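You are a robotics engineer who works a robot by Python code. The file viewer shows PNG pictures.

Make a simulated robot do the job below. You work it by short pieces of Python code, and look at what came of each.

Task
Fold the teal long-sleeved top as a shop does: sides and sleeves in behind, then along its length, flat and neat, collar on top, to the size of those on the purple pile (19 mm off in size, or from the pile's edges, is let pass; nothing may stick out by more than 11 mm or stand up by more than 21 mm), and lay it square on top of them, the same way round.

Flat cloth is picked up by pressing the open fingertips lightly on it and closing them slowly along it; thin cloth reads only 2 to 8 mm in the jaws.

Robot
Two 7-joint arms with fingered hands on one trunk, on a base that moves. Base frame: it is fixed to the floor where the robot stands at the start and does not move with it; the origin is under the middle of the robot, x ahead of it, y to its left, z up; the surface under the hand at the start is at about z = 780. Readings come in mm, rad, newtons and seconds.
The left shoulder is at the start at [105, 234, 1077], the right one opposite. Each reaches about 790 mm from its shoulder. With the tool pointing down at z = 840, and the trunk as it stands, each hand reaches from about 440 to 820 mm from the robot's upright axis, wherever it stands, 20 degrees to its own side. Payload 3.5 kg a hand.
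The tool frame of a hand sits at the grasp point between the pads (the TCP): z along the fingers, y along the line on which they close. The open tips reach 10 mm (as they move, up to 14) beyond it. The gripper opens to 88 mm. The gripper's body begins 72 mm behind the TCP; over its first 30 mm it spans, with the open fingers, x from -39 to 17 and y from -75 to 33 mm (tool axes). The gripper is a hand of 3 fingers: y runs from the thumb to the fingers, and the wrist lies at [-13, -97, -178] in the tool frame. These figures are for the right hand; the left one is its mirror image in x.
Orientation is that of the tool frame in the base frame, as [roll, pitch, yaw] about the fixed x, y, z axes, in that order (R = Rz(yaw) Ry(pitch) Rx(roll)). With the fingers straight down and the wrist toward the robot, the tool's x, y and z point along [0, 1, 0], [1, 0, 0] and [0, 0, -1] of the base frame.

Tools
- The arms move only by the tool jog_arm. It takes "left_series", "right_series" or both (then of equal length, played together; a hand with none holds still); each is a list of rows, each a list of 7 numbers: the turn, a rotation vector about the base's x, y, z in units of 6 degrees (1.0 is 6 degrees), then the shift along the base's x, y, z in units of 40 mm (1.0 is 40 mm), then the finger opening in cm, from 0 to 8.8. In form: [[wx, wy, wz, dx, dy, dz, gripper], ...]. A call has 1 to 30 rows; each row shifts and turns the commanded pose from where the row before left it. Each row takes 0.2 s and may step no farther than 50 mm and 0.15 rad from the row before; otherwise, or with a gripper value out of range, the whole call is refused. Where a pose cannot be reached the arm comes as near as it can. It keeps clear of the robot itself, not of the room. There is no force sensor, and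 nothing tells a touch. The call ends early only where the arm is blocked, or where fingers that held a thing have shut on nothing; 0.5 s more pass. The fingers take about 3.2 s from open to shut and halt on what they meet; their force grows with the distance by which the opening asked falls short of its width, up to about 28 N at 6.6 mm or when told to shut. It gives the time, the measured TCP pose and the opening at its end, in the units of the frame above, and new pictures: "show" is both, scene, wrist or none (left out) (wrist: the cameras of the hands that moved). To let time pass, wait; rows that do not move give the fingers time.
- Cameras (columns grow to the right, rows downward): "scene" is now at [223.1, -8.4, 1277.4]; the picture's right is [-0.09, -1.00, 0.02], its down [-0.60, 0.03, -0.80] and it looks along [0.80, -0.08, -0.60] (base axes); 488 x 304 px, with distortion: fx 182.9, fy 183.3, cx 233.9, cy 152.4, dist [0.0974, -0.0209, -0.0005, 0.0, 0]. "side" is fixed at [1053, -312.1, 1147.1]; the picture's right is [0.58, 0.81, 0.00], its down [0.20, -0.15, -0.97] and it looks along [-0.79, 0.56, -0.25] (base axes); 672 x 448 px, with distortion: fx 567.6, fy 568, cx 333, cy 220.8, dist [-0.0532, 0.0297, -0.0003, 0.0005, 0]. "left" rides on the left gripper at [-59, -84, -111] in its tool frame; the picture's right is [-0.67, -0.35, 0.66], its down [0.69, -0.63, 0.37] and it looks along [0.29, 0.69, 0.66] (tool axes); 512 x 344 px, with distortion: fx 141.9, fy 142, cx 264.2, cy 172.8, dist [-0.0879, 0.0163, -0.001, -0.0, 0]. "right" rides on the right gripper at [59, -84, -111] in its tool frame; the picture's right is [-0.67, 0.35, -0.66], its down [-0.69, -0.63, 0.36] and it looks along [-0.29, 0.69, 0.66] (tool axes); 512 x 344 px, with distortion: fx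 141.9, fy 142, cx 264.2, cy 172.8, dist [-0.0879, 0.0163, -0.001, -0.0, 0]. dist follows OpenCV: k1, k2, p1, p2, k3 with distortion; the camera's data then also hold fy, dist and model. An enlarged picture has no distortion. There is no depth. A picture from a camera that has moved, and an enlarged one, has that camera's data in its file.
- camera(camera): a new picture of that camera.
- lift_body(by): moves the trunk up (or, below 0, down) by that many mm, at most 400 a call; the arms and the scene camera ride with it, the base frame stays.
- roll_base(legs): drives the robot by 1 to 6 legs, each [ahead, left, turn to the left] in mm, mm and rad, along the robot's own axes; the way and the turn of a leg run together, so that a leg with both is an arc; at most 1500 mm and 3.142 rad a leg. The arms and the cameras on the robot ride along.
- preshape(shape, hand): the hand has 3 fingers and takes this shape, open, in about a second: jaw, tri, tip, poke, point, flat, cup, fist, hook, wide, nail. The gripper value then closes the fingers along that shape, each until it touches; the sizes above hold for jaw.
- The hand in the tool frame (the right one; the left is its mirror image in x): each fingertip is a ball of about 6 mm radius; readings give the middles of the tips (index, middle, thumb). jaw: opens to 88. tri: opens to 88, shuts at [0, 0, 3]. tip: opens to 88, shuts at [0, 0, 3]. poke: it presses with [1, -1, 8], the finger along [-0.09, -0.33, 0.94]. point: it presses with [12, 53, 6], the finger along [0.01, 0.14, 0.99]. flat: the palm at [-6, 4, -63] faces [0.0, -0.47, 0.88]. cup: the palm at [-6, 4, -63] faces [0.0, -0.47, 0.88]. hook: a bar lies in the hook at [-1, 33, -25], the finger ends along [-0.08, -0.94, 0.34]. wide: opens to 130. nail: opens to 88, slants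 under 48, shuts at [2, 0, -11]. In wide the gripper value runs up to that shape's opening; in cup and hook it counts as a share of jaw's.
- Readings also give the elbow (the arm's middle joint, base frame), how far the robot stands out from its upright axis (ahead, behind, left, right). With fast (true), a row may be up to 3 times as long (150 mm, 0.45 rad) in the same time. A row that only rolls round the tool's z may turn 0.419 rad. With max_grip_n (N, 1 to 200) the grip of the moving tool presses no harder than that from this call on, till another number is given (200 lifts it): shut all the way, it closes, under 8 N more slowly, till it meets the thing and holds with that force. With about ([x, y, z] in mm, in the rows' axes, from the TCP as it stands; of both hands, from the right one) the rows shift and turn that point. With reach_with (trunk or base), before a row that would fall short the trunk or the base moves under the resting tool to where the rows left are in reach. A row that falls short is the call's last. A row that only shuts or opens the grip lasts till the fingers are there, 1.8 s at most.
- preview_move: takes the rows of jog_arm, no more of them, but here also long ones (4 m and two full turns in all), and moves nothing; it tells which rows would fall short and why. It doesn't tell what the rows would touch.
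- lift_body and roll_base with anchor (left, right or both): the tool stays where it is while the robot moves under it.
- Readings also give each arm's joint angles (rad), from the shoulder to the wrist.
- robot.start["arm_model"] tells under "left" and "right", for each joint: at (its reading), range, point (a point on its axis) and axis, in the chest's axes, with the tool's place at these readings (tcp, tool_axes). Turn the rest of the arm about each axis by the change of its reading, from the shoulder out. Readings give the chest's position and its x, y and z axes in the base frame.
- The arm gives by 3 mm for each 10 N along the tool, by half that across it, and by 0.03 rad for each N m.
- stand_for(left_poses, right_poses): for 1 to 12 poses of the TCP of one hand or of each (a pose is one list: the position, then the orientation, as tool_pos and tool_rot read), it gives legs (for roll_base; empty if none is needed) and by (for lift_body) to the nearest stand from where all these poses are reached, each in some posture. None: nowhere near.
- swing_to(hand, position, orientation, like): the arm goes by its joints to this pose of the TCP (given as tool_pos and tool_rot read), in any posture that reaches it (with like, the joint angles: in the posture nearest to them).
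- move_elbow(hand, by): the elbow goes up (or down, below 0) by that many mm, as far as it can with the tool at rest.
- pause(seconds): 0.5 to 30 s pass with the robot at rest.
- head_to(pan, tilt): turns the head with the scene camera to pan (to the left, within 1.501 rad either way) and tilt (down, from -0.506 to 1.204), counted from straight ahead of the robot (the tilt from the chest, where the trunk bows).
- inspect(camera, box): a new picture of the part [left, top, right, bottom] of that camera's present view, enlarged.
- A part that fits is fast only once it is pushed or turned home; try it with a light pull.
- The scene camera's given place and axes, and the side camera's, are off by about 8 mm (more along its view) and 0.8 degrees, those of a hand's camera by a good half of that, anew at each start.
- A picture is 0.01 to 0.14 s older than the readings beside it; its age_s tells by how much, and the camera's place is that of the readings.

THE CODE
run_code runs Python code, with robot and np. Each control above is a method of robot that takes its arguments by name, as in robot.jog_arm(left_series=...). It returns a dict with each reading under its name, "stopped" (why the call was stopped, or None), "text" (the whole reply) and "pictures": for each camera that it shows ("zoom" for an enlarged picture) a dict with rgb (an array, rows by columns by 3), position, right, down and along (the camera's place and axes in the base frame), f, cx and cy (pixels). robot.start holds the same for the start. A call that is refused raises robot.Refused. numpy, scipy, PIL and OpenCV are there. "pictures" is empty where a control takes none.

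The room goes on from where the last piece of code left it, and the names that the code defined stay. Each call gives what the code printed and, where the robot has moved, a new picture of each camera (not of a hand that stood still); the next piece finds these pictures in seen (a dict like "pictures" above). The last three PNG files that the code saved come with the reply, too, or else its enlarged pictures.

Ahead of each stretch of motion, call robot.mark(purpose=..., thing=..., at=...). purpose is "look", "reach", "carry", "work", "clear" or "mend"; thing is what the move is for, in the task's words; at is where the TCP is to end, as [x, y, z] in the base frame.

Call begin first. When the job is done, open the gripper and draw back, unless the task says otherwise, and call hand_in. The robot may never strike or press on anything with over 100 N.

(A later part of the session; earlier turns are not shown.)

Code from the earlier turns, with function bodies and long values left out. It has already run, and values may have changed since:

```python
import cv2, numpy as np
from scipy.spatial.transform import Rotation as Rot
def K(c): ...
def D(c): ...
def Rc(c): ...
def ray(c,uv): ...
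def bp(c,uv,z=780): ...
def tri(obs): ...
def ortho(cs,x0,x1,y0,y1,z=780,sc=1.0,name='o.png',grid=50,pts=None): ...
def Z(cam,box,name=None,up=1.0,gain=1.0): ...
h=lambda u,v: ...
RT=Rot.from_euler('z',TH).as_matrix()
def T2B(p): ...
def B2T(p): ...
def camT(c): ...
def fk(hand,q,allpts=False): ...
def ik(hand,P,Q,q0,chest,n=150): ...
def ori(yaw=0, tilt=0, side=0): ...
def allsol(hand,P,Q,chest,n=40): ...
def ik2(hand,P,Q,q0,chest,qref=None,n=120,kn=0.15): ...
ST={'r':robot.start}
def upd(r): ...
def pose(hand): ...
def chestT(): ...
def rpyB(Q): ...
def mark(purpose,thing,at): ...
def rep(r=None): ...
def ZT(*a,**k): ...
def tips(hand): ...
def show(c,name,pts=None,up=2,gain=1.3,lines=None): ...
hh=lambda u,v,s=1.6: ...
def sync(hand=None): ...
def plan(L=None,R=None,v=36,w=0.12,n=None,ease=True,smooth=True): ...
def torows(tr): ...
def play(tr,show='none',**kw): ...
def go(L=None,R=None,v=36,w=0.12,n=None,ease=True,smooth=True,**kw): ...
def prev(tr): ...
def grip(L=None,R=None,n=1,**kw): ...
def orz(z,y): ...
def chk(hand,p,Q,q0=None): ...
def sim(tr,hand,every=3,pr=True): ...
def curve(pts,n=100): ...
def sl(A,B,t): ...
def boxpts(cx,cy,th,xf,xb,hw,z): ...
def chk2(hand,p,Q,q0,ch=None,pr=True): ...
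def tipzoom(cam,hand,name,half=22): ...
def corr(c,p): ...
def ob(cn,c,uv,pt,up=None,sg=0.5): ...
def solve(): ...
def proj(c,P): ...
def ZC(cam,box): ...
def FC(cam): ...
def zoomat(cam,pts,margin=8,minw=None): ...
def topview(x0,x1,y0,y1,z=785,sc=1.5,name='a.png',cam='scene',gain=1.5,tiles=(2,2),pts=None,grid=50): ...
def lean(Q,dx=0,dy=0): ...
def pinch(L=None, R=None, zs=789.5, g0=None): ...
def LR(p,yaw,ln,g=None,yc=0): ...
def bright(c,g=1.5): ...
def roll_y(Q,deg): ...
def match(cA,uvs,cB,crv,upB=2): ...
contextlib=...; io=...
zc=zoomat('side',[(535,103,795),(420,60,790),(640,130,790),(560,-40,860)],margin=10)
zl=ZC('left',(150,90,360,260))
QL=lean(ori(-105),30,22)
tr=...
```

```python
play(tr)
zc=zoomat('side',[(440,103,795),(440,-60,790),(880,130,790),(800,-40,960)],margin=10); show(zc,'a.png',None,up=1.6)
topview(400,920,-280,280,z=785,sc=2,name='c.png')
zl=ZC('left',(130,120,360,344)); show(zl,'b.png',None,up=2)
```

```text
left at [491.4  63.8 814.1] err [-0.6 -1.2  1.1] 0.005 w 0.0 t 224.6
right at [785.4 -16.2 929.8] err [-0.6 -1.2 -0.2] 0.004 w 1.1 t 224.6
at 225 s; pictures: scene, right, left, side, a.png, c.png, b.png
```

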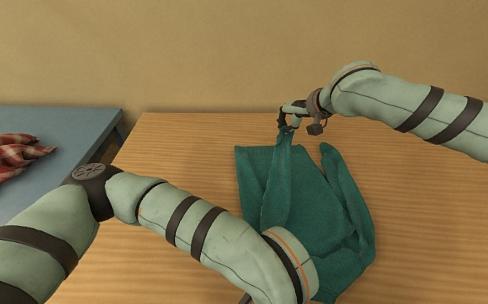

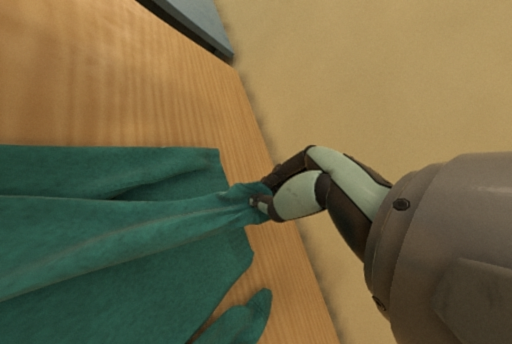

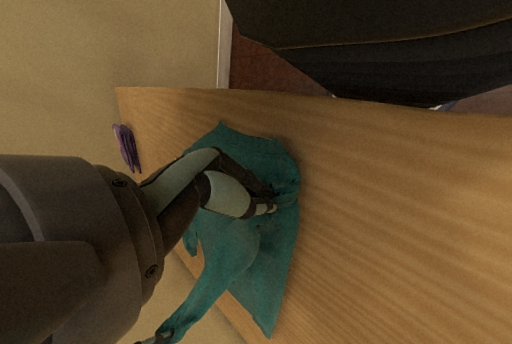

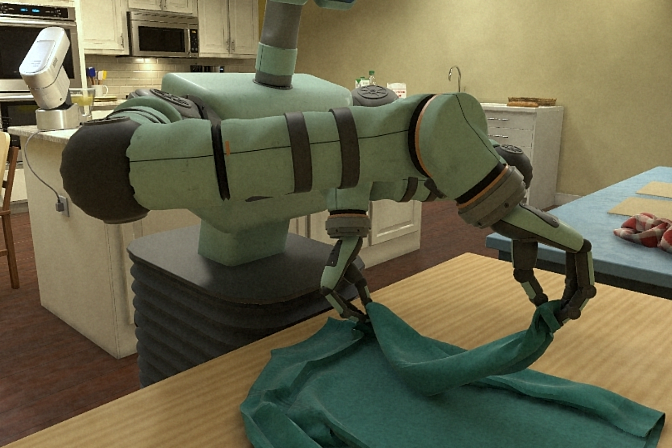

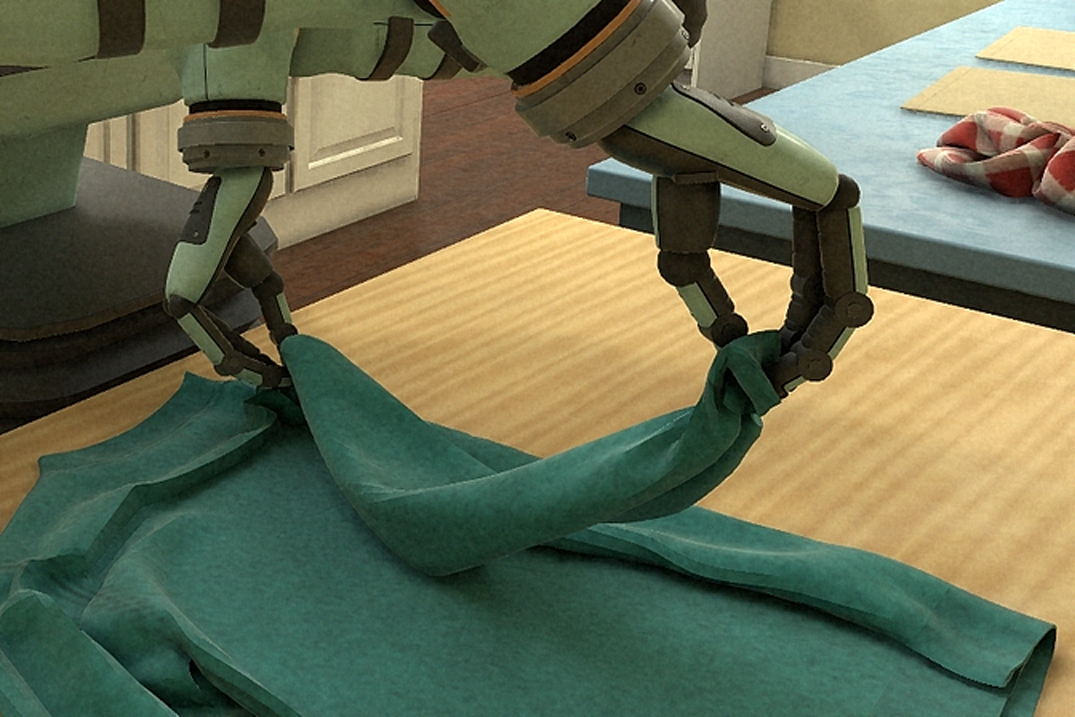

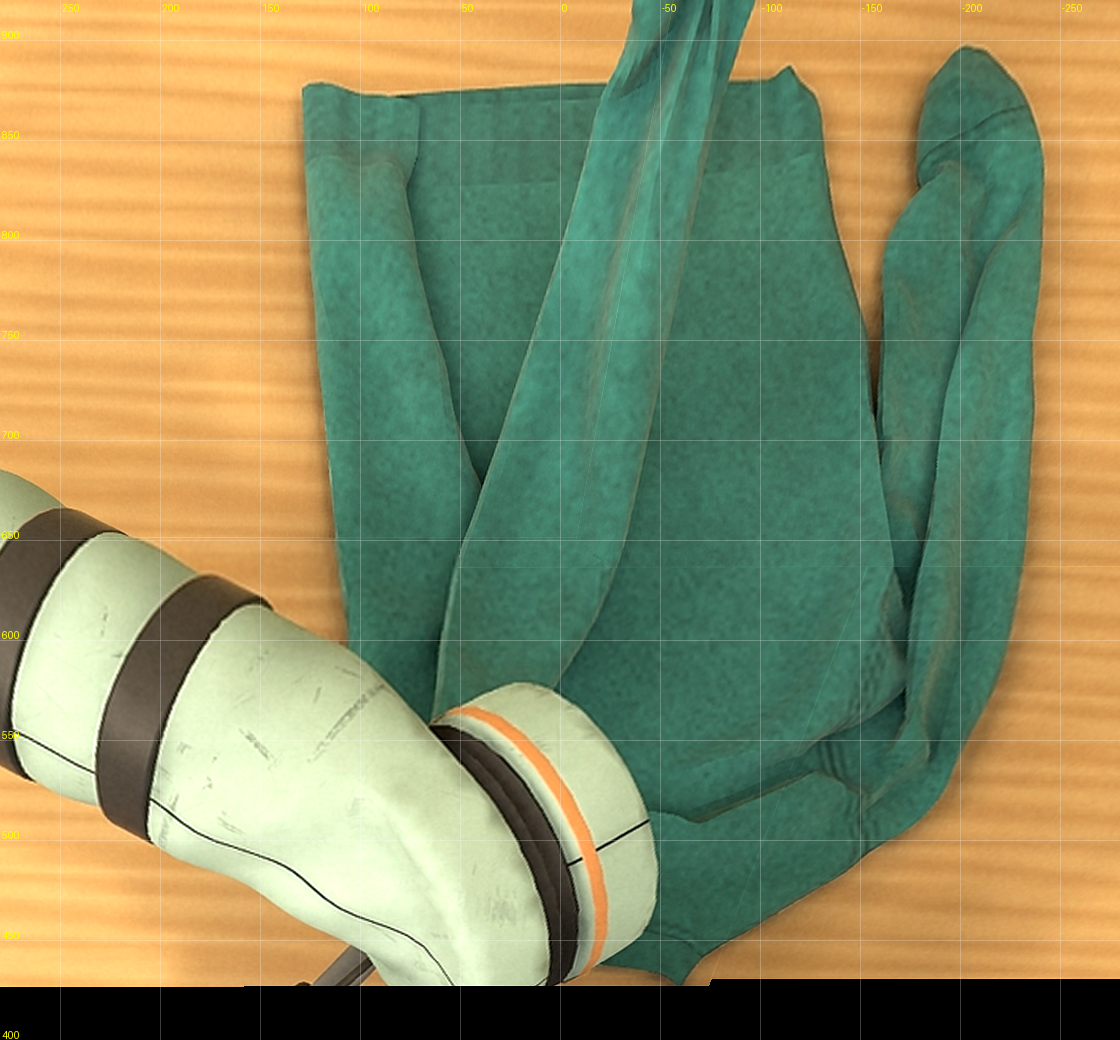

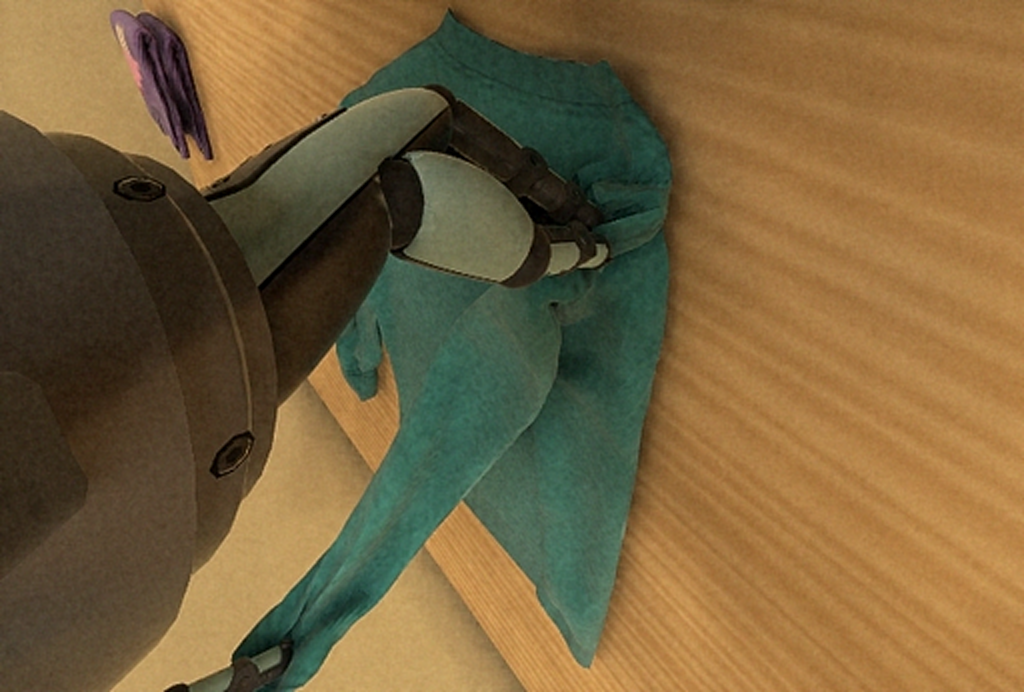

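```python
tr=plan(R=[((822,28,885),lean(ori(28),12,0),0),((843,56,835),lean(ori(25),14,0),0),((846,60,814),lean(ori(25),14,0),0)],v=[24,20,12],w=0.11)
s=sim(tr,'right',3)
play(tr)
zc=zoomat('side',[(440,103,795),(440,-60,790),(900,130,790),(800,-40,900)],margin=10); show(zc,'a.png',None,up=1.6)
topview(400,920,-280,280,z=790,sc=2,name='c.png')
zl=ZC('left',(130,120,360,344)); show(zl,'b.png',None,up=2)
```

```text
3 [813.  16. 900.] ep0 m0.95 [ 1.49  0.91 -1.08  1.56  1.31 -1.1   0.82] [ 514. -259. 1047.]
6 [837.  48. 853.] ep0 m1.09 [ 1.45  0.75 -1.12  1.42  1.08 -1.03  0.94] [ 527. -221. 1015.]
9 [846.  60. 818.] ep0 m1.07 [ 1.41  0.67 -1.14  1.33  0.96 -0.97  0.97] [ 529. -203.  995.]
10 [846.  60. 814.] ep0 m1.06 [ 1.4   0.66 -1.14  1.33  0.95 -0.96  0.97] [ 528. -202.  993.]
right at [845.5  59.4 814.7] err [-0.5 -0.6  0.7] 0.004 w 1.1 t 227.6
at 228 s; pictures: scene, right, side, a.png, c.png, b.png
```

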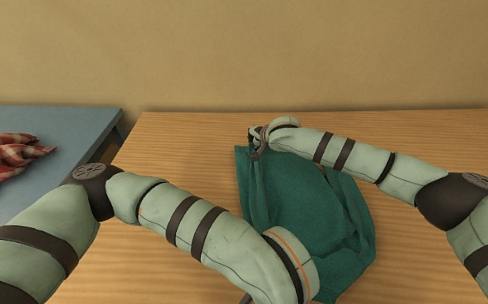

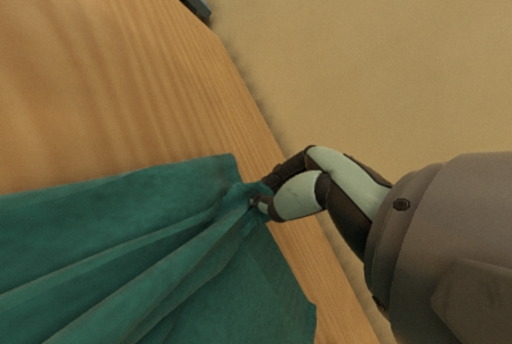

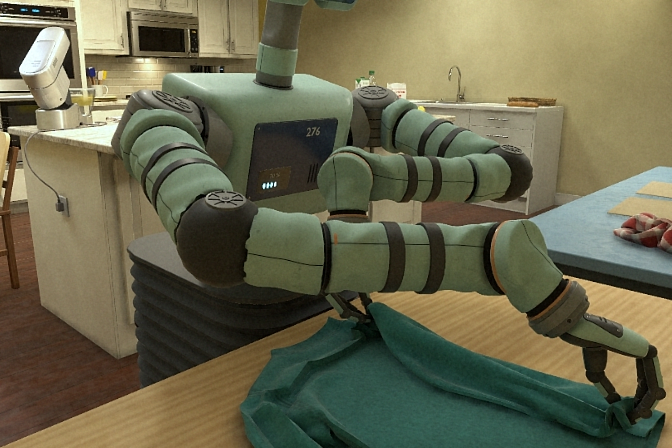

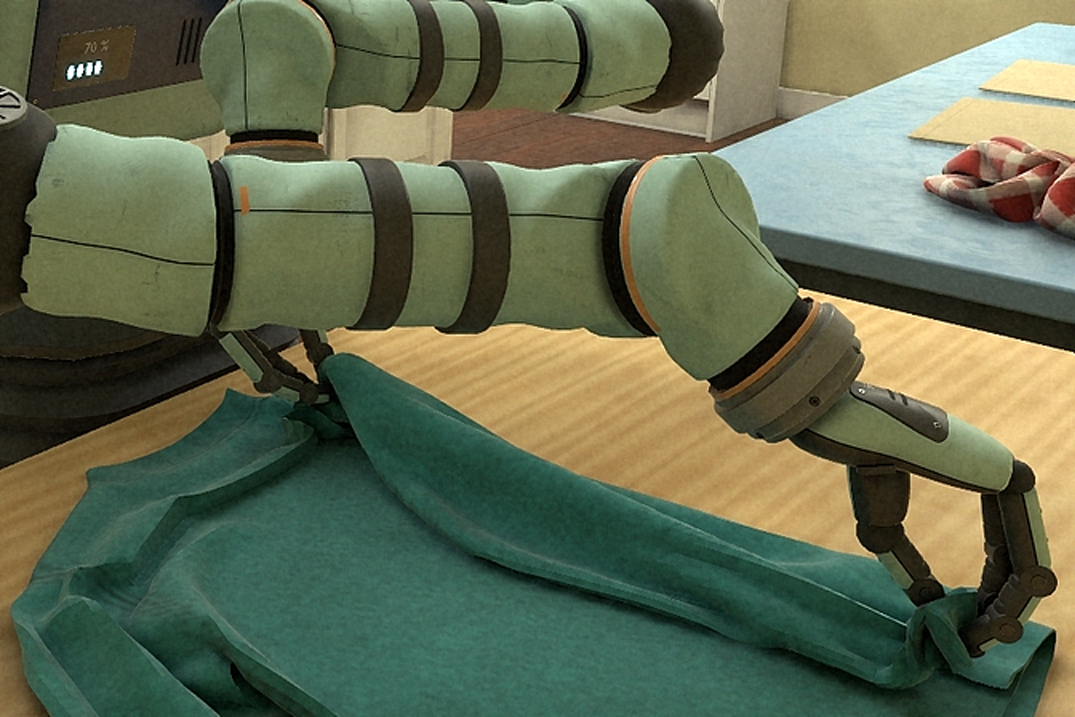

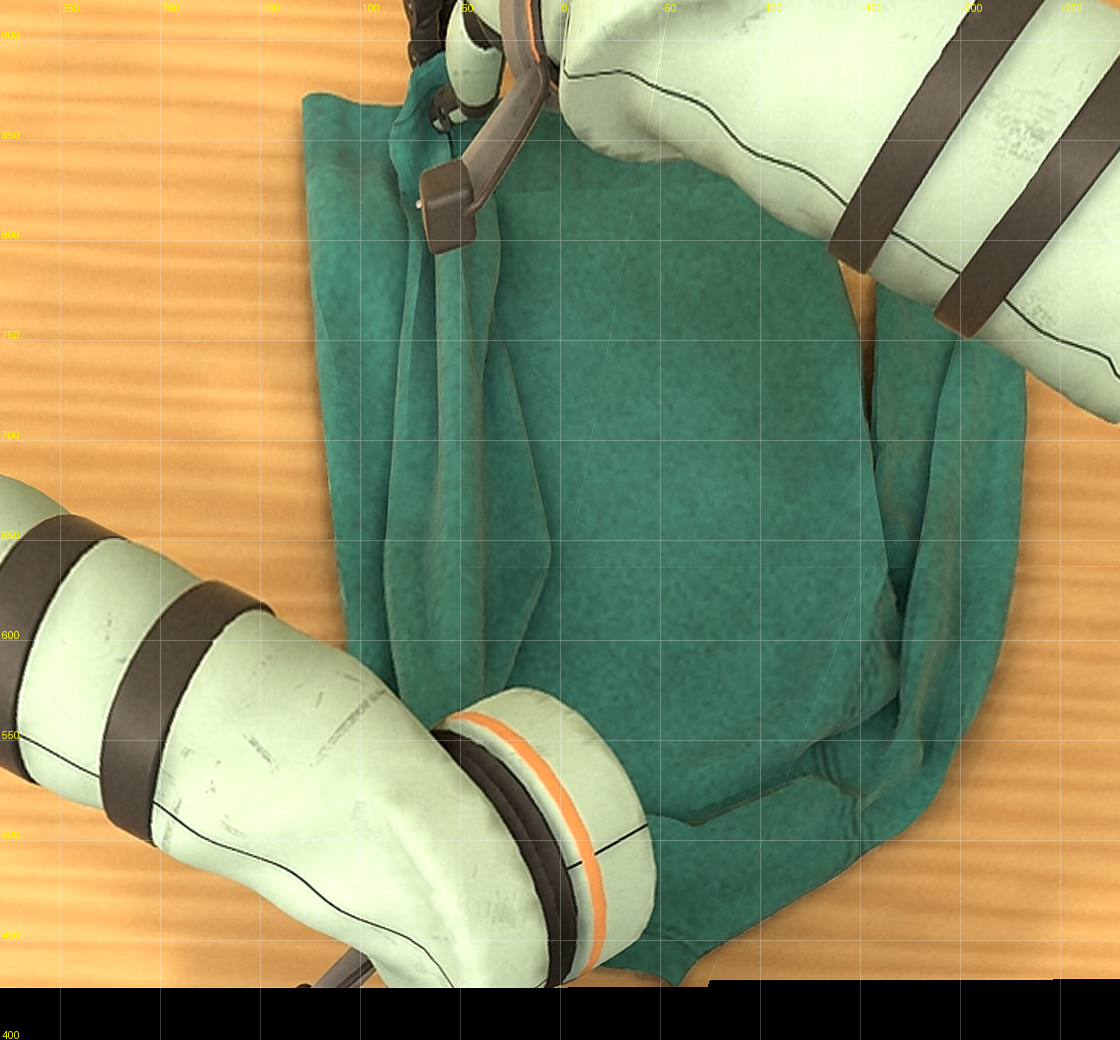

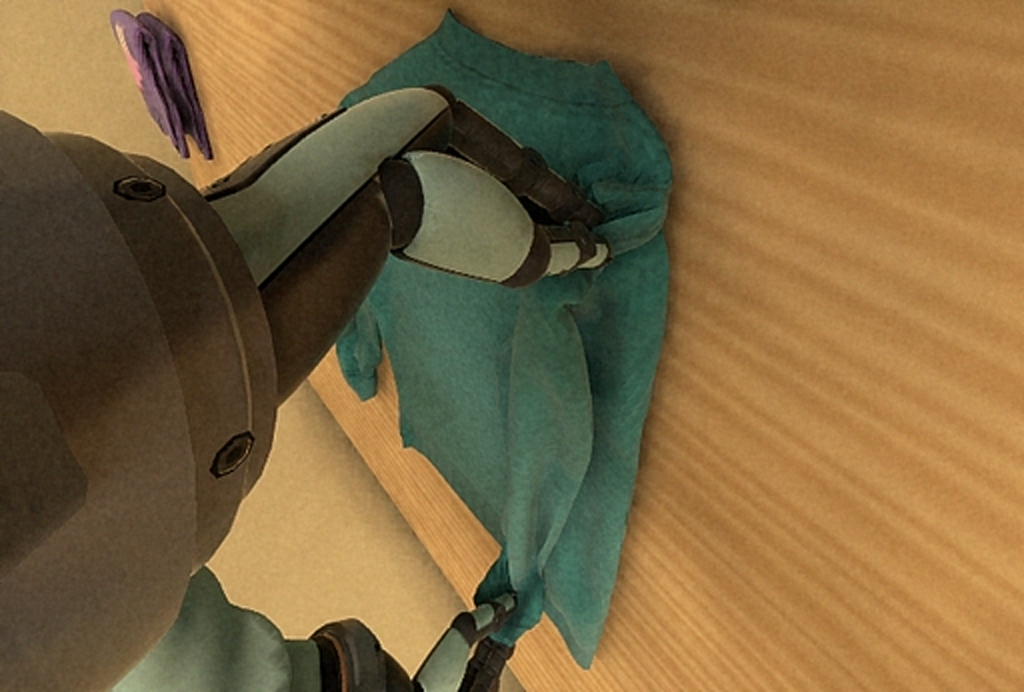

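```python
zc=zoomat('side',[(470,90,790),(470,20,790),(560,90,790),(500,60,860),(560,20,790)],margin=6); show(zc,'a.png',None,up=1.6,gain=1.8)
zl=ZC('left',(230,160,320,250)); show(zl,'b.png',None,up=2,gain=1.8)
zr=ZC('right',(0,130,300,344)); show(zr,'c.png',None,up=2,gain=1.5)
print(tips('left'))
```

```text
[[488.38  65.55 808.67]
 [501.49  59.81 815.02]
 [495.75  73.35 815.13]]
at 228 s; pictures: a.png, b.png, c.png
```

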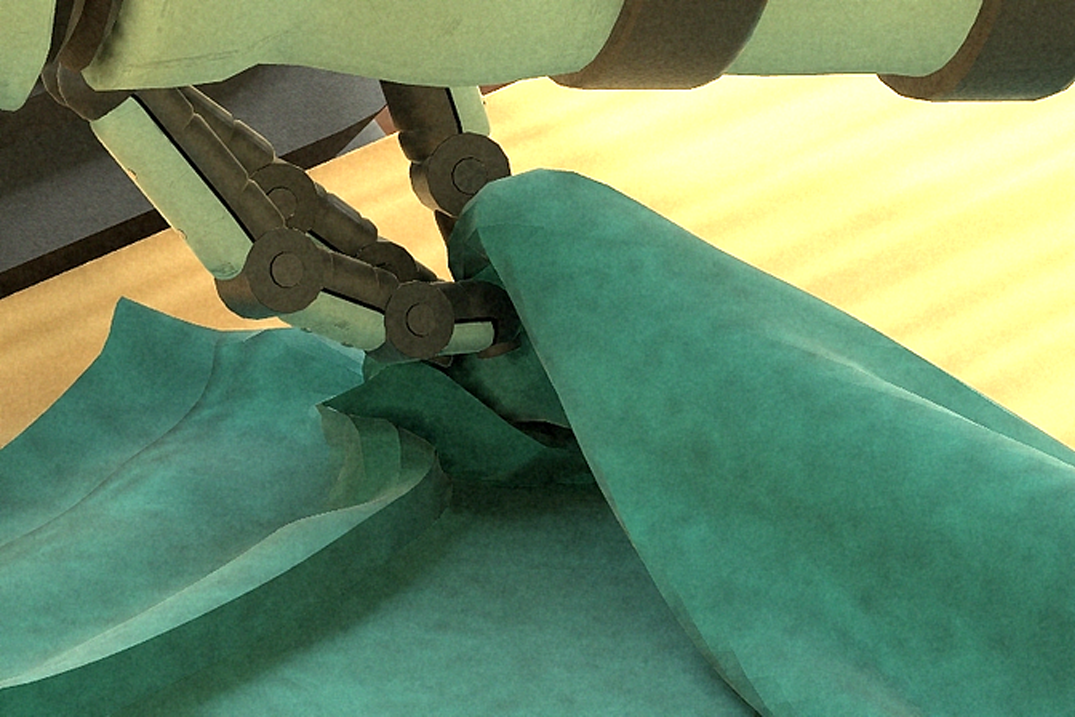

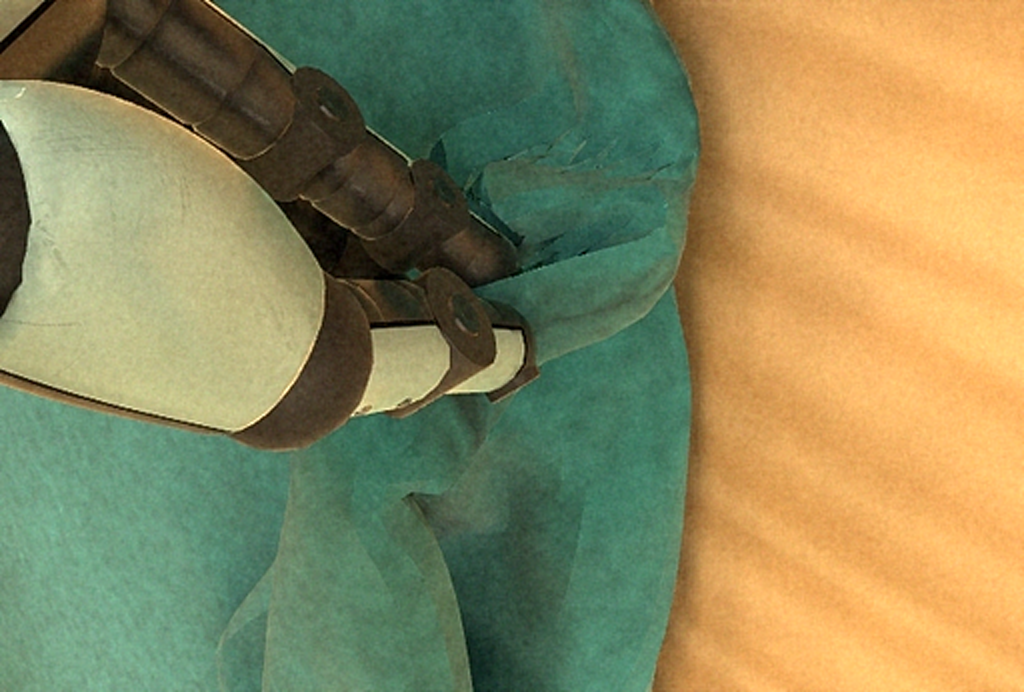

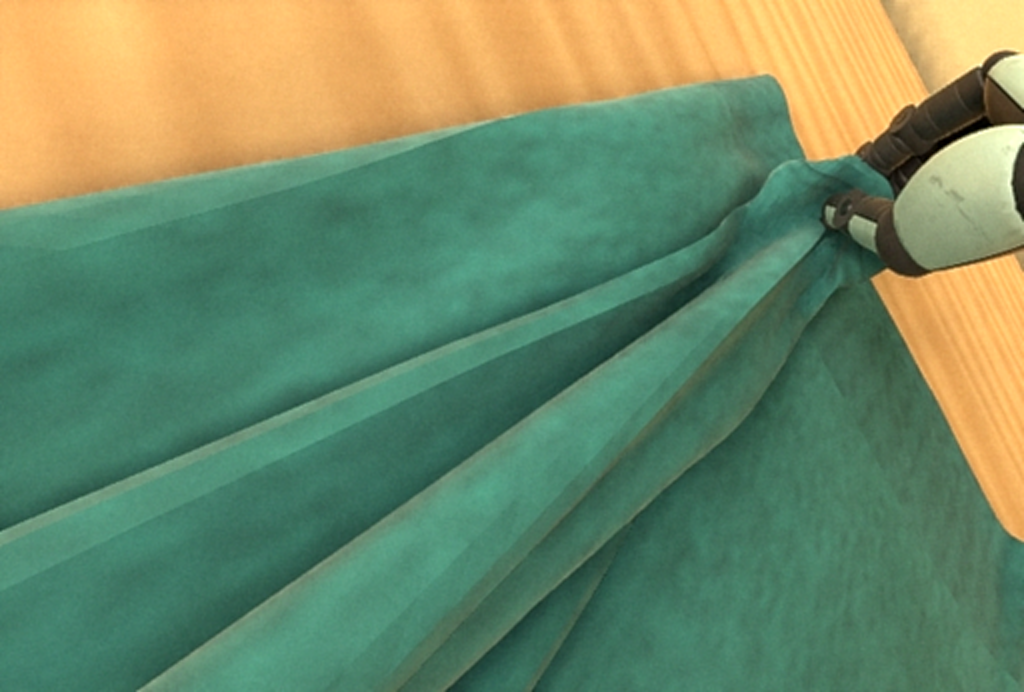

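```python
go(L=[((491,66,809),QL,0)],R=[((846,60,806),None,0)],n=2,ease=False)
mark('clear','left shoulder of the teal top',(470,180,920))
grip(L=1.8)
tr=plan(L=[((478,62,828),QL,2.0),((468,75,870),lean(ori(-95),15,10),2.4),((480,190,930),lean(ori(-70),0,-5),3.0)],v=[12,24,36],w=0.12)
s=sim(tr,'left',3)
play(tr)
zc=zoomat('side',[(440,103,795),(440,-60,790),(900,130,790),(800,-40,900)],margin=10); show(zc,'a.png',None,up=1.6)
topview(400,920,-280,280,z=790,sc=2,name='c.png')
zl=FC('left'); show(zl,'b.png',None,up=2)
```

```text
left at [490.8  64.9 809.6] err [-0.2 -1.1  0.6] 0.005 w 0.0 t 228.3
right at [845.   59.6 806.5] err [-1.  -0.4  0.5] 0.005 w 1.1 t 228.3
grip {'left_series': 20.8} None t 229.4
3 [477.  62. 831.] ep0 m0.35 [ 1.58  0.35 -1.31  2.17  1.6  -1.88  0.68] [ 548.  342. 1009.]
6 [468.  74. 867.] ep0 m0.21 [ 1.49  0.51 -1.13  2.3   1.61 -1.75  0.79] [ 545.  396. 1001.]
9 [471. 122. 904.] ep0 m0.04 [ 1.37  0.76 -0.93  2.47  1.65 -1.63  0.94] [ 521.  478. 1001.]
12 [480. 190. 930.] ep21 m0.00 [ 1.12  1.06 -0.6   2.51  1.79 -1.48  0.88] [457. 571. 999.]
left at [476.  159.1 919.6] err [ -4.  -30.9 -10.4] 0.115 w 29.4 t 233.0
STOP stopped in row 12 (left hand): the arm was blocked; the commanded pose is now the measured one t: 233.0
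left_tool_pos: [434.1, 251.8, 919.6]
left_tool_rot: [3.108, -0.021, 0.46]
left_width: 29.4
left_shape: jaw
left_fingertips: [[-5.3, 19.7, 4.6], [8.9, 19.4, 2.9], [0.2, -20.6, 2.1]]
left_joint angles: [0.888, 0.272, -0.328, 2.522, 2.269, -2.766, 1.393]
left_elbow: [360.0, 478.0, 843.0]
left hand out of reach, approached as far as the arm can: row 11 (row 11: joint 4, 6 at its end (1 is at the shoulder); short by 18.0 mm and 0.07 rad)
right_tool_pos: [815.9, 228.5, 806.3]
right_tool_rot: 
Traceback (most recent call last):
  File "code103", line 6, in <module>
    play(tr)
    ~~~~^^^^
  File "code13", line 53, in play
    print('STOP',r['stopped'],r['text'][:500]);sync();raise RuntimeError('move fell short')
                                                      ^^^^^^^^^^^^^^^^^^^^^^^^^^^^^^^^^^^^^
RuntimeError: move fell short
at 233 s; pictures: scene, right, left, side
```

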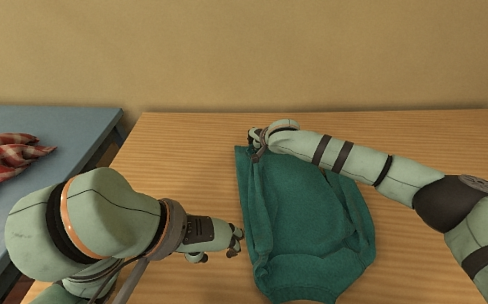

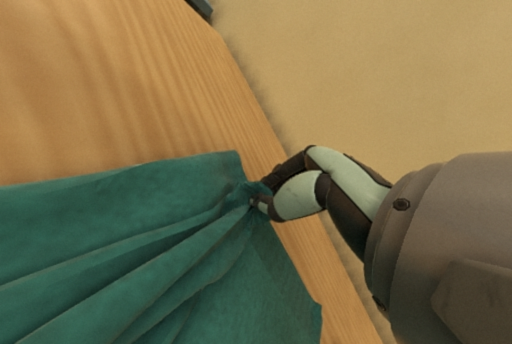

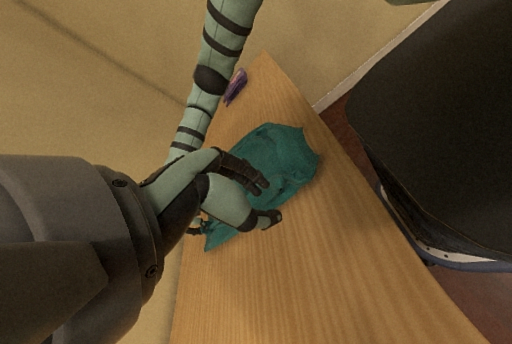

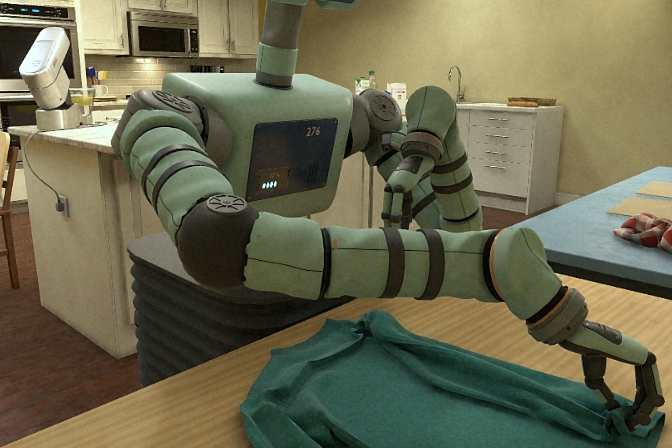

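```python
print(ST['r']['text'][:2500])
rep()
zc=ZC('side',(340,60,560,300)); show(zc,'a.png',None,up=1.6)
topview(400,920,-280,280,z=790,sc=2,name='c.png')
zc=zoomat('side',[(440,103,795),(440,-60,790),(900,130,790),(800,-40,900)],margin=10); show(zc,'b.png',None,up=1.6)
```

```text
t: 233.0
left_tool_pos: [434.1, 251.8, 919.6]
left_tool_rot: [3.108, -0.021, 0.46]
left_width: 29.4
left_shape: jaw
left_fingertips: [[-5.3, 19.7, 4.6], [8.9, 19.4, 2.9], [0.2, -20.6, 2.1]]
left_joint angles: [0.888, 0.272, -0.328, 2.522, 2.269, -2.766, 1.393]
left_elbow: [360.0, 478.0, 843.0]
left hand out of reach, approached as far as the arm can: row 11 (row 11: joint 4, 6 at its end (1 is at the shoulder); short by 18.0 mm and 0.07 rad)
right_tool_pos: [815.9, 228.5, 806.3]
right_tool_rot: [2.92, 0.102, 2.202]
right_width: 1.1
right_shape: jaw
right_fingertips: [[5.6, 9.2, 3.2], [-8.4, 2.3, 1.3], [5.3, -3.5, 1.2]]
right_joint angles: [1.395, 0.675, -1.147, 1.347, 0.941, -0.953, 0.981]
right_elbow: [557.0, -94.0, 991.0]
left joints allow a turn about the tool's z of: [1.745, 0.0]
trunk travel left (down, up): [-152.0, 303.0]
robot x, y, heading: [120.4, 149.9, 0.204]
stands out: [730.0, 250.0, 340.0, 400.0]
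chest position: [164.5, 161.3, 1069.2]
chest axes: [[0.9507, 0.1929, -0.2428], [-0.1987, 0.9801, 0.0004], [0.238, 0.0478, 0.9701]]
head pan, tilt: [0.002, 0.548]
stopped in row 12 (left hand): the arm was blocked; the commanded pose is now the measured one
t 233.0 stopped stopped in row 12 (left hand): the arm was blocked; the commanded pose is now the measured one
left [476.  159.1 919.6] y [ 0.25 -0.97  0.03] z [ 0.03 -0.03 -1.  ] w 29.4 q [ 0.89  0.27 -0.33  2.52  2.27 -2.77  1.39] el [449. 396. 843.]
right [845.2  59.3 806.3] y [0.88 0.43 0.22] z [ 0.24  0.   -0.97] w 1.1 q [ 1.4   0.68 -1.15  1.35  0.94 -0.95  0.98] el [ 527. -204.  991.]
at 233 s; pictures: a.png, c.png, b.png
```

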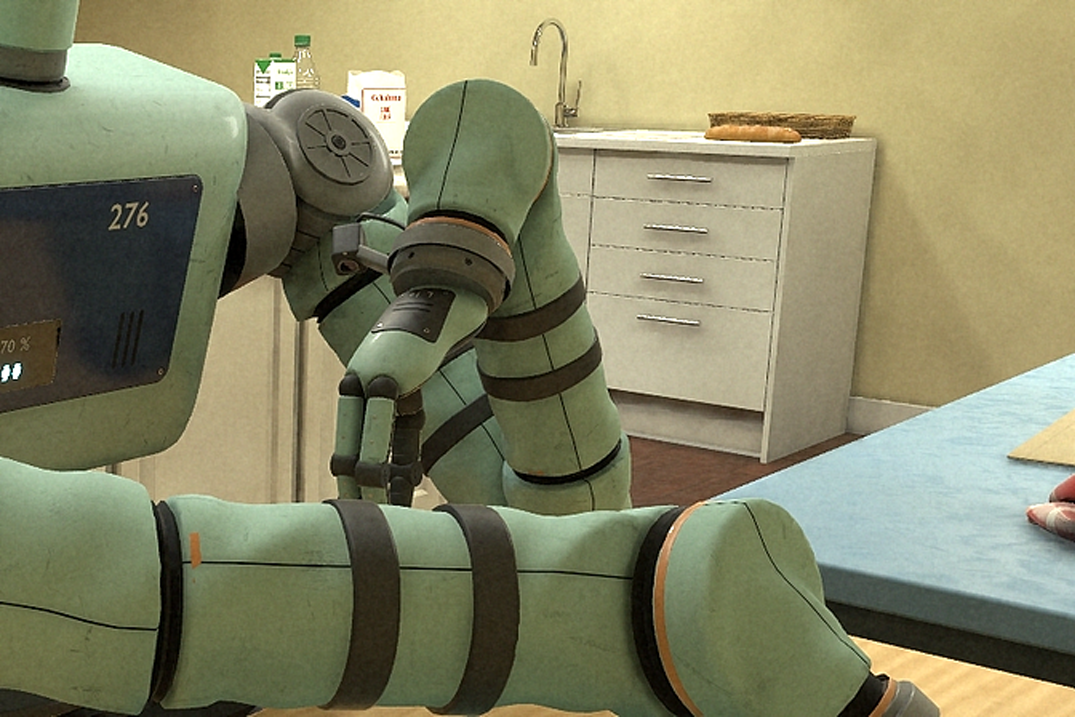

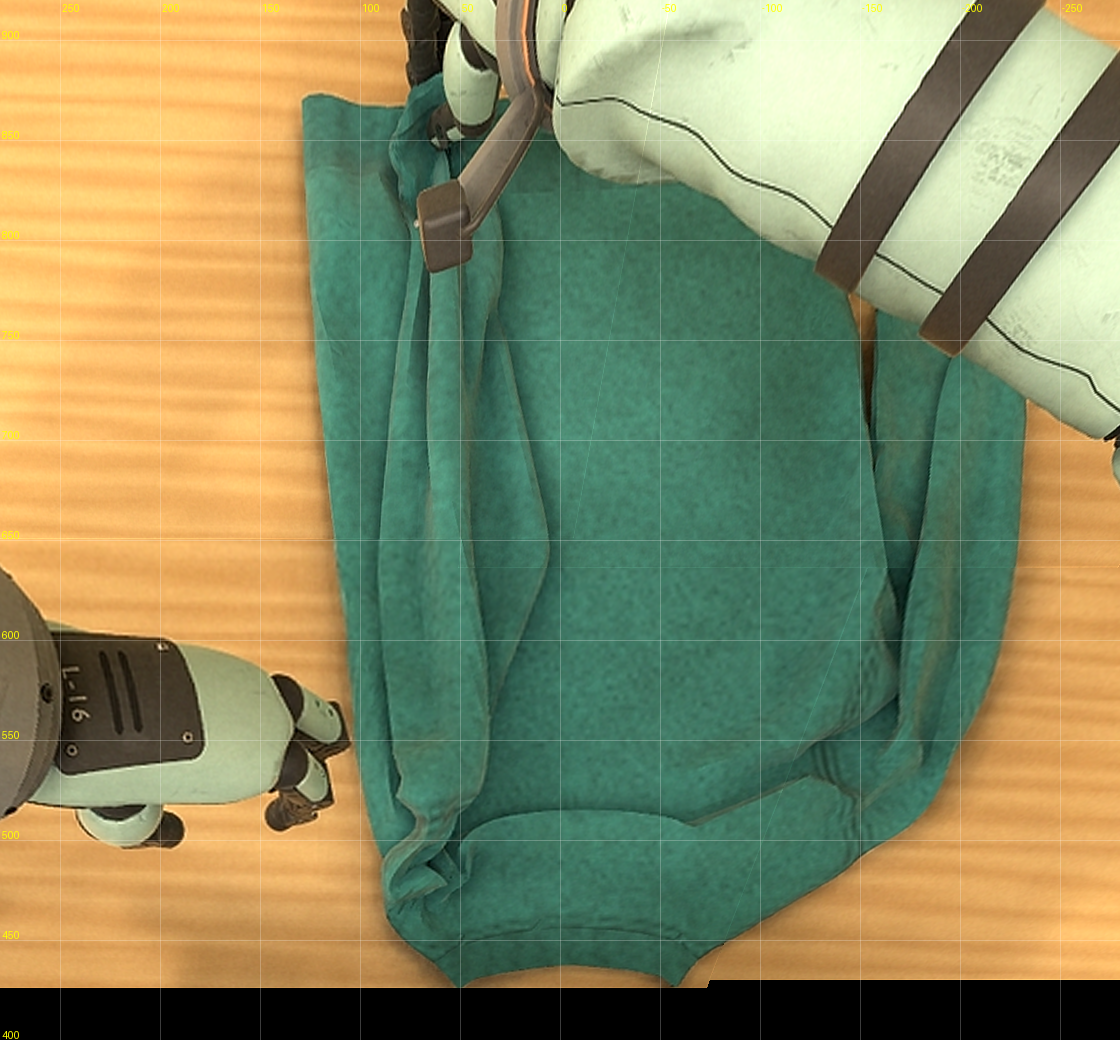

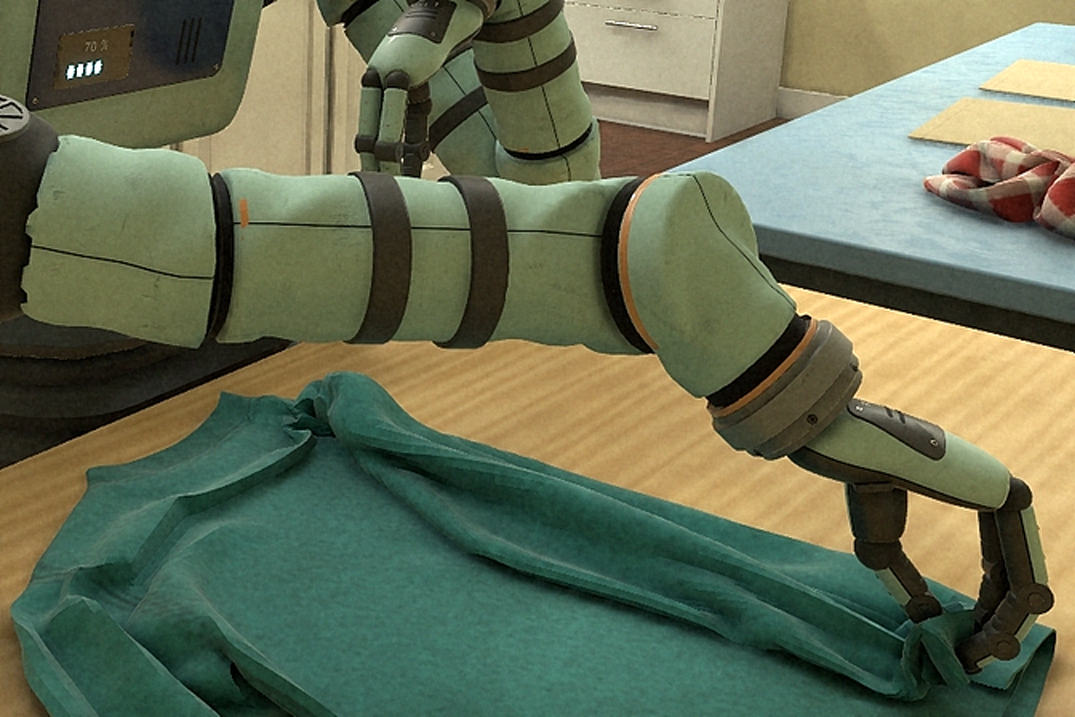

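```python
box=[(440,110,785),(440,0,785),(600,110,785),(600,0,785),(520,60,845)]
zs1=zoomat('scene',box,margin=4); show(zs1,'a.png',None,up=1.8,gain=1.9)
zs2=zoomat('side',box,margin=4); show(zs2,'b.png',None,up=1.6,gain=1.7)
zl=ZC('left',(240,130,340,220)); show(zl,'c.png',None,up=2,gain=1.9)
print(zs1['rgb'].shape, zs2['rgb'].shape, zl['rgb'].shape)
```

```text
(308, 488, 3) (448, 672, 3) (346, 512, 3)
at 233 s; pictures: a.png, b.png, c.png
```

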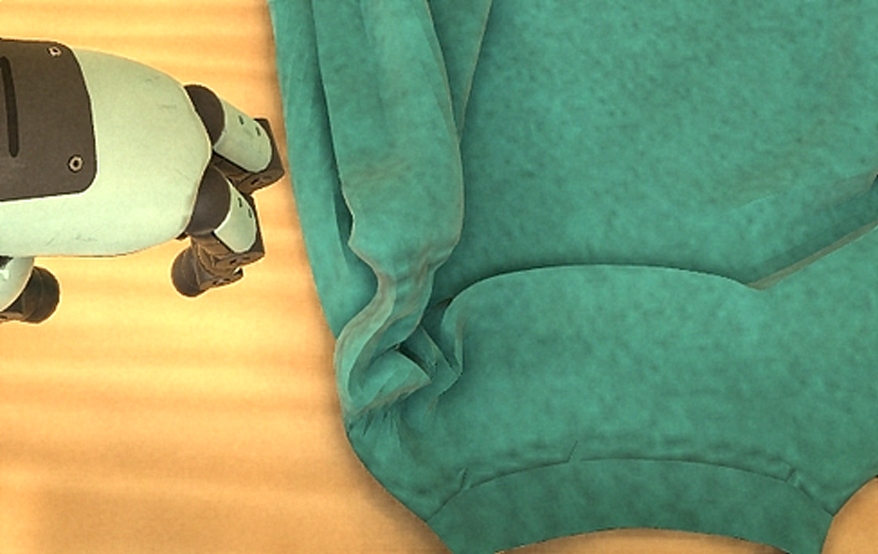

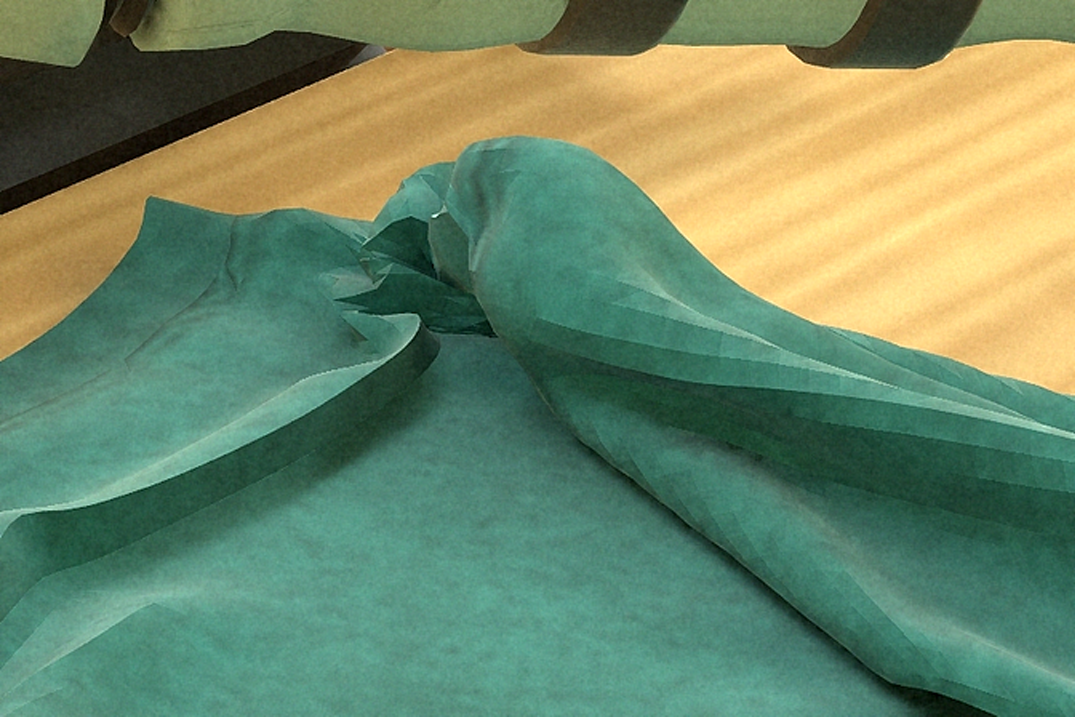

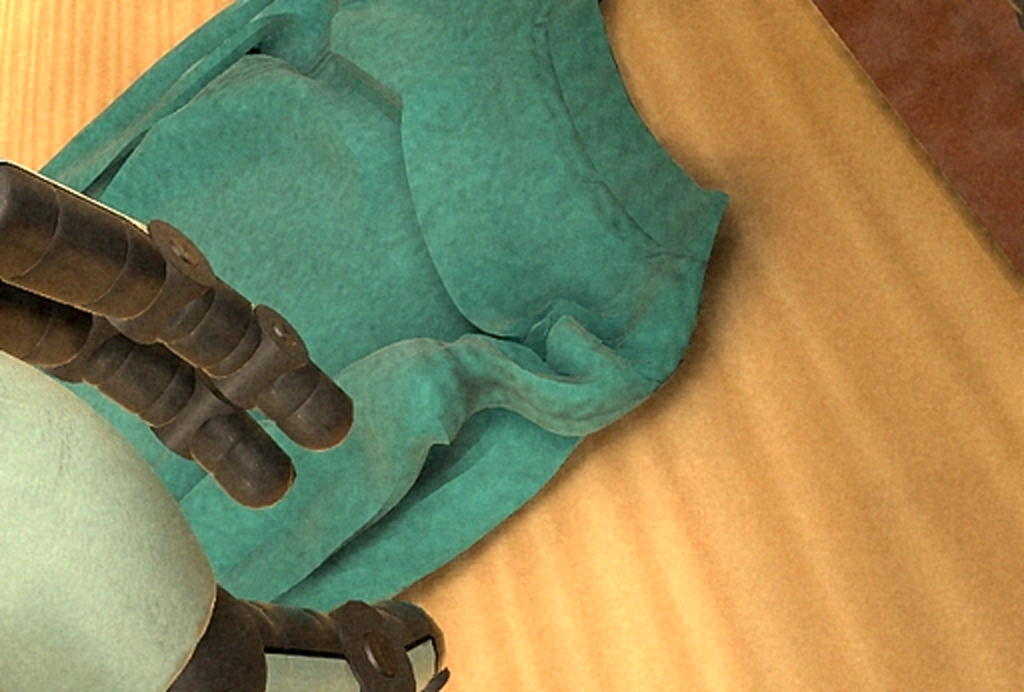

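```python
def T2(cA,a,sA,cB,b,sB):
    P,e=tri([(cA,hh(a[0],a[1],sA)),(cB,hh(b[0],b[1],sB))]);print(a,b,P.round(1),np.round(e,1));return P
T2(zs1,(400,255),1.8,zs2,(520,138),1.6)
T2(zs1,(350,247),1.8,zl,(447,443),2)
T2(zs1,(430,378),1.8,zl,(568,317),2)
T2(zs1,(430,378),1.8,zs2,(363,245),1.6)
T2(zs1,(338,350),1.8,zl,(580,435),2)
T2(zs1,(440,255),1.8,zl,(420,340),2)
T2(zs1,(755,290),1.8,zl,(400,100),2)
T2(zs1,(470,290),1.8,zs2,(418,316),1.6)
```

```text
(400, 255) (520, 138) [506.4  67.8 828.1] [0.5 0.5]
(350, 247) (447, 443) [515.9  83.2 808.8] [0.8 0.8]
(430, 378) (568, 317) [477.8  56.7 792. ] [0.4 0.4]
(430, 378) (363, 245) [475.9  57.3 799.5] [1. 1.]
(338, 350) (580, 435) [488.7  87.5 784.9] [0.4 0.4]
(440, 255) (420, 340) [511.5  52.6 815.3] [1. 1.]
(755, 290) (400, 100) [504.7 -62.3 796.6] [0. 0.]
(470, 290) (418, 316) [503.8  40.2 799.1] [0.2 0.2]
at 233 s; pictures: none, as the robot has not moved
```

```python
mark('mend','left elbow hanging low over the table',pose('left')[0])
r=upd(robot.move_elbow(hand='left',by=130)); print(r['stopped'], r['text'][-300:]); sync('left'); rep()
def quiet(f,*a,**k):
    with contextlib.redirect_stdout(io.StringIO()): return f(*a,**k)
def safe(tr,mmin=0.1,elz=880):
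    ok=True
    for hd in tr:
        s=quiet(sim,tr,hd,99)
        ep=max(a[1] for a in s);m=min(a[3] for a in s);ez=min(a[4][2] for a in s);er=max(a[2] for a in s)
        print(hd,'max ep %.1f er %.3f min margin %.2f min elbow z %.0f'%(ep,er,m,ez),'end q',s[-1][0].round(2),'el',s[-1][4].round())
        if ep>2 or er>0.02 or m<mmin or ez<elz: ok=False
    rows={hd:torows(t) for hd,t in tr.items()};N=len(next(iter(rows.values())))
    if N>30:
        idx=np.unique(np.linspace(0,N,31).round().astype(int))
        rows={hd:torows(tuple(x[idx] for x in t)) for hd,t in tr.items()}
    t=robot.preview_move(**{hd+'_series':x for hd,x in rows.items()})['text']
    if 'every row is in reach' not in t: ok=False; print(t[:700])
    print('rows',N,'OK' if ok else 'NOT OK');return ok
def sgo(L=None,R=None,mmin=0.1,elz=880,v=36,w=0.12,n=None,ease=True,smooth=True,**kw):
    tr=plan(L,R,v,w,n,ease,smooth)
    if not safe(tr,mmin,elz): raise RuntimeError('not played')
    return play(tr,**kw)
```

```text
None .0, 992.0]
trunk travel left (down, up): [-152.0, 303.0]
robot x, y, heading: [120.3, 149.9, 0.204]
stands out: [730.0, 250.0, 340.0, 400.0]
chest position: [164.4, 161.6, 1069.3]
chest axes: [[0.9507, 0.1929, -0.2428], [-0.1988, 0.98, 0.0002], [0.238, 0.0481, 0.9701]]
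head pan, tilt: [0.002, 0.548]
t 233.4 stopped None
left [475.8 159.2 919.8] y [ 0.25 -0.97  0.03] z [ 0.03 -0.03 -1.  ] w 29.4 q [ 0.89  0.27 -0.33  2.52  2.27 -2.77  1.39] el [450. 395. 843.]
right [845.4  59.5 806.8] y [0.88 0.43 0.22] z [ 0.24  0.   -0.97] w 1.1 q [ 1.4   0.68 -1.15  1.35  0.94 -0.95  0.98] el [ 527. -204.  992.]
at 233 s; pictures: scene, side
```

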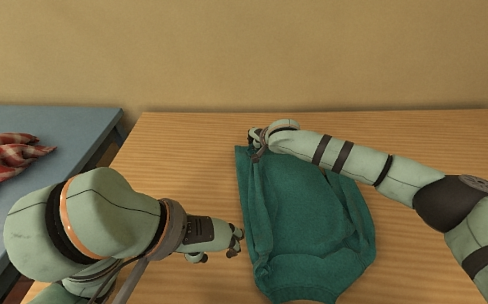

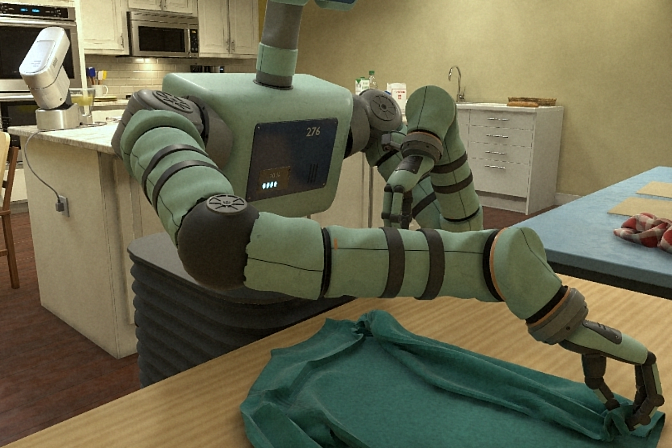

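```python
QP=lean(ori(-90),0,42)
qg,ep,er,m,el=ik2('left',(505,86,872),QP,np.array([1.58,0.31,-1.31,1.9,1.8,-1.85,1.05]),chestT(),np.array([1.58,0.31,-1.31,1.9,1.8,-1.85,1.05]),n=60)
print(qg.round(2),ep,m,el.round())
def jpath(hand,q1,q0=None,k=8):
    q0=np.array(ST['r'][hand+'_joint angles']) if q0 is None else q0
    cp,ca=chestT()
    for t in np.linspace(0,1,k+1):
        p,r,pts,ax=fk(hand,q0+(q1-q0)*t,True)
        print(round(t,2),'tcp',(cp+p@ca).round(),'el',(cp+pts[3]@ca).round(),'wr',(cp+pts[5]@ca).round())
jpath('left',qg)
def swing(hand,p,Q,like=None):
    kw={} if like is None else dict(like=[float(a) for a in like])
    r=upd(robot.swing_to(hand=hand,position=[float(a) for a in T2B(np.array(p,float))],orientation=[float(a) for a in Rot.from_matrix(RT@Q).as_euler('xyz')],**kw))
    sync(hand);print(r['stopped']);rep();return r
```

```text
[ 1.79  0.35 -1.29  1.78  2.24 -2.01  0.9 ] 3.4496099755012766e-13 0.6228951310227919 [ 554.  324. 1073.]
0.0 tcp [473. 159. 922.] el [450. 395. 844.] wr [ 455.  260. 1097.]
0.12 tcp [464. 137. 920.] el [474. 386. 867.] wr [ 464.  224. 1104.]
0.25 tcp [457. 119. 916.] el [496. 377. 892.] wr [ 469.  188. 1107.]
0.38 tcp [452. 106. 910.] el [514. 367. 920.] wr [ 473.  153. 1106.]
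0.5 tcp [451.  96. 902.] el [528. 358. 949.] wr [ 476.  121. 1102.]
0.62 tcp [455.  90. 893.] el [540. 349. 979.] wr [ 481.   93. 1094.]
0.75 tcp [465.  86. 884.] el [ 548.  340. 1010.] wr [ 489.   69. 1085.]
0.88 tcp [481.  85. 876.] el [ 553.  332. 1041.] wr [ 501.   51. 1076.]
1.0 tcp [505.  86. 872.] el [ 554.  324. 1073.] wr [ 518.   39. 1069.]
at 233 s; pictures: none, as the robot has not moved
```

```python
mark('work','loop at the left shoulder of the teal top',(503,76,806))
swing('left',(505,86,872),QP,like=qg)
tr=plan(L=[((505,86,845),QP,0.4),((503,78,812),QP,0.0),((503,76,806),QP,0.0)],v=[14,12,6])
safe(tr)
```

```text
None
t 235.2 stopped None
left [504.8  86.3 872.5] y [-0.   -0.74 -0.67] z [-0.    0.67 -0.74] w 29.4 q [ 1.8   0.35 -1.3   1.79  2.25 -2.01  0.91] el [ 554.  324. 1078.]
right [845.   59.2 806.7] y [0.88 0.43 0.22] z [ 0.24  0.   -0.97] w 1.1 q [ 1.4   0.68 -1.15  1.35  0.94 -0.96  0.98] el [ 526. -205.  992.]
left max ep 0.0 er 0.000 min margin 0.63 min elbow z 1025 end q [ 1.66  0.28 -1.36  1.72  2.05 -1.95  0.85] el [ 548.  314. 1025.]
rows 8 OK
at 235 s; pictures: scene, left, side
```

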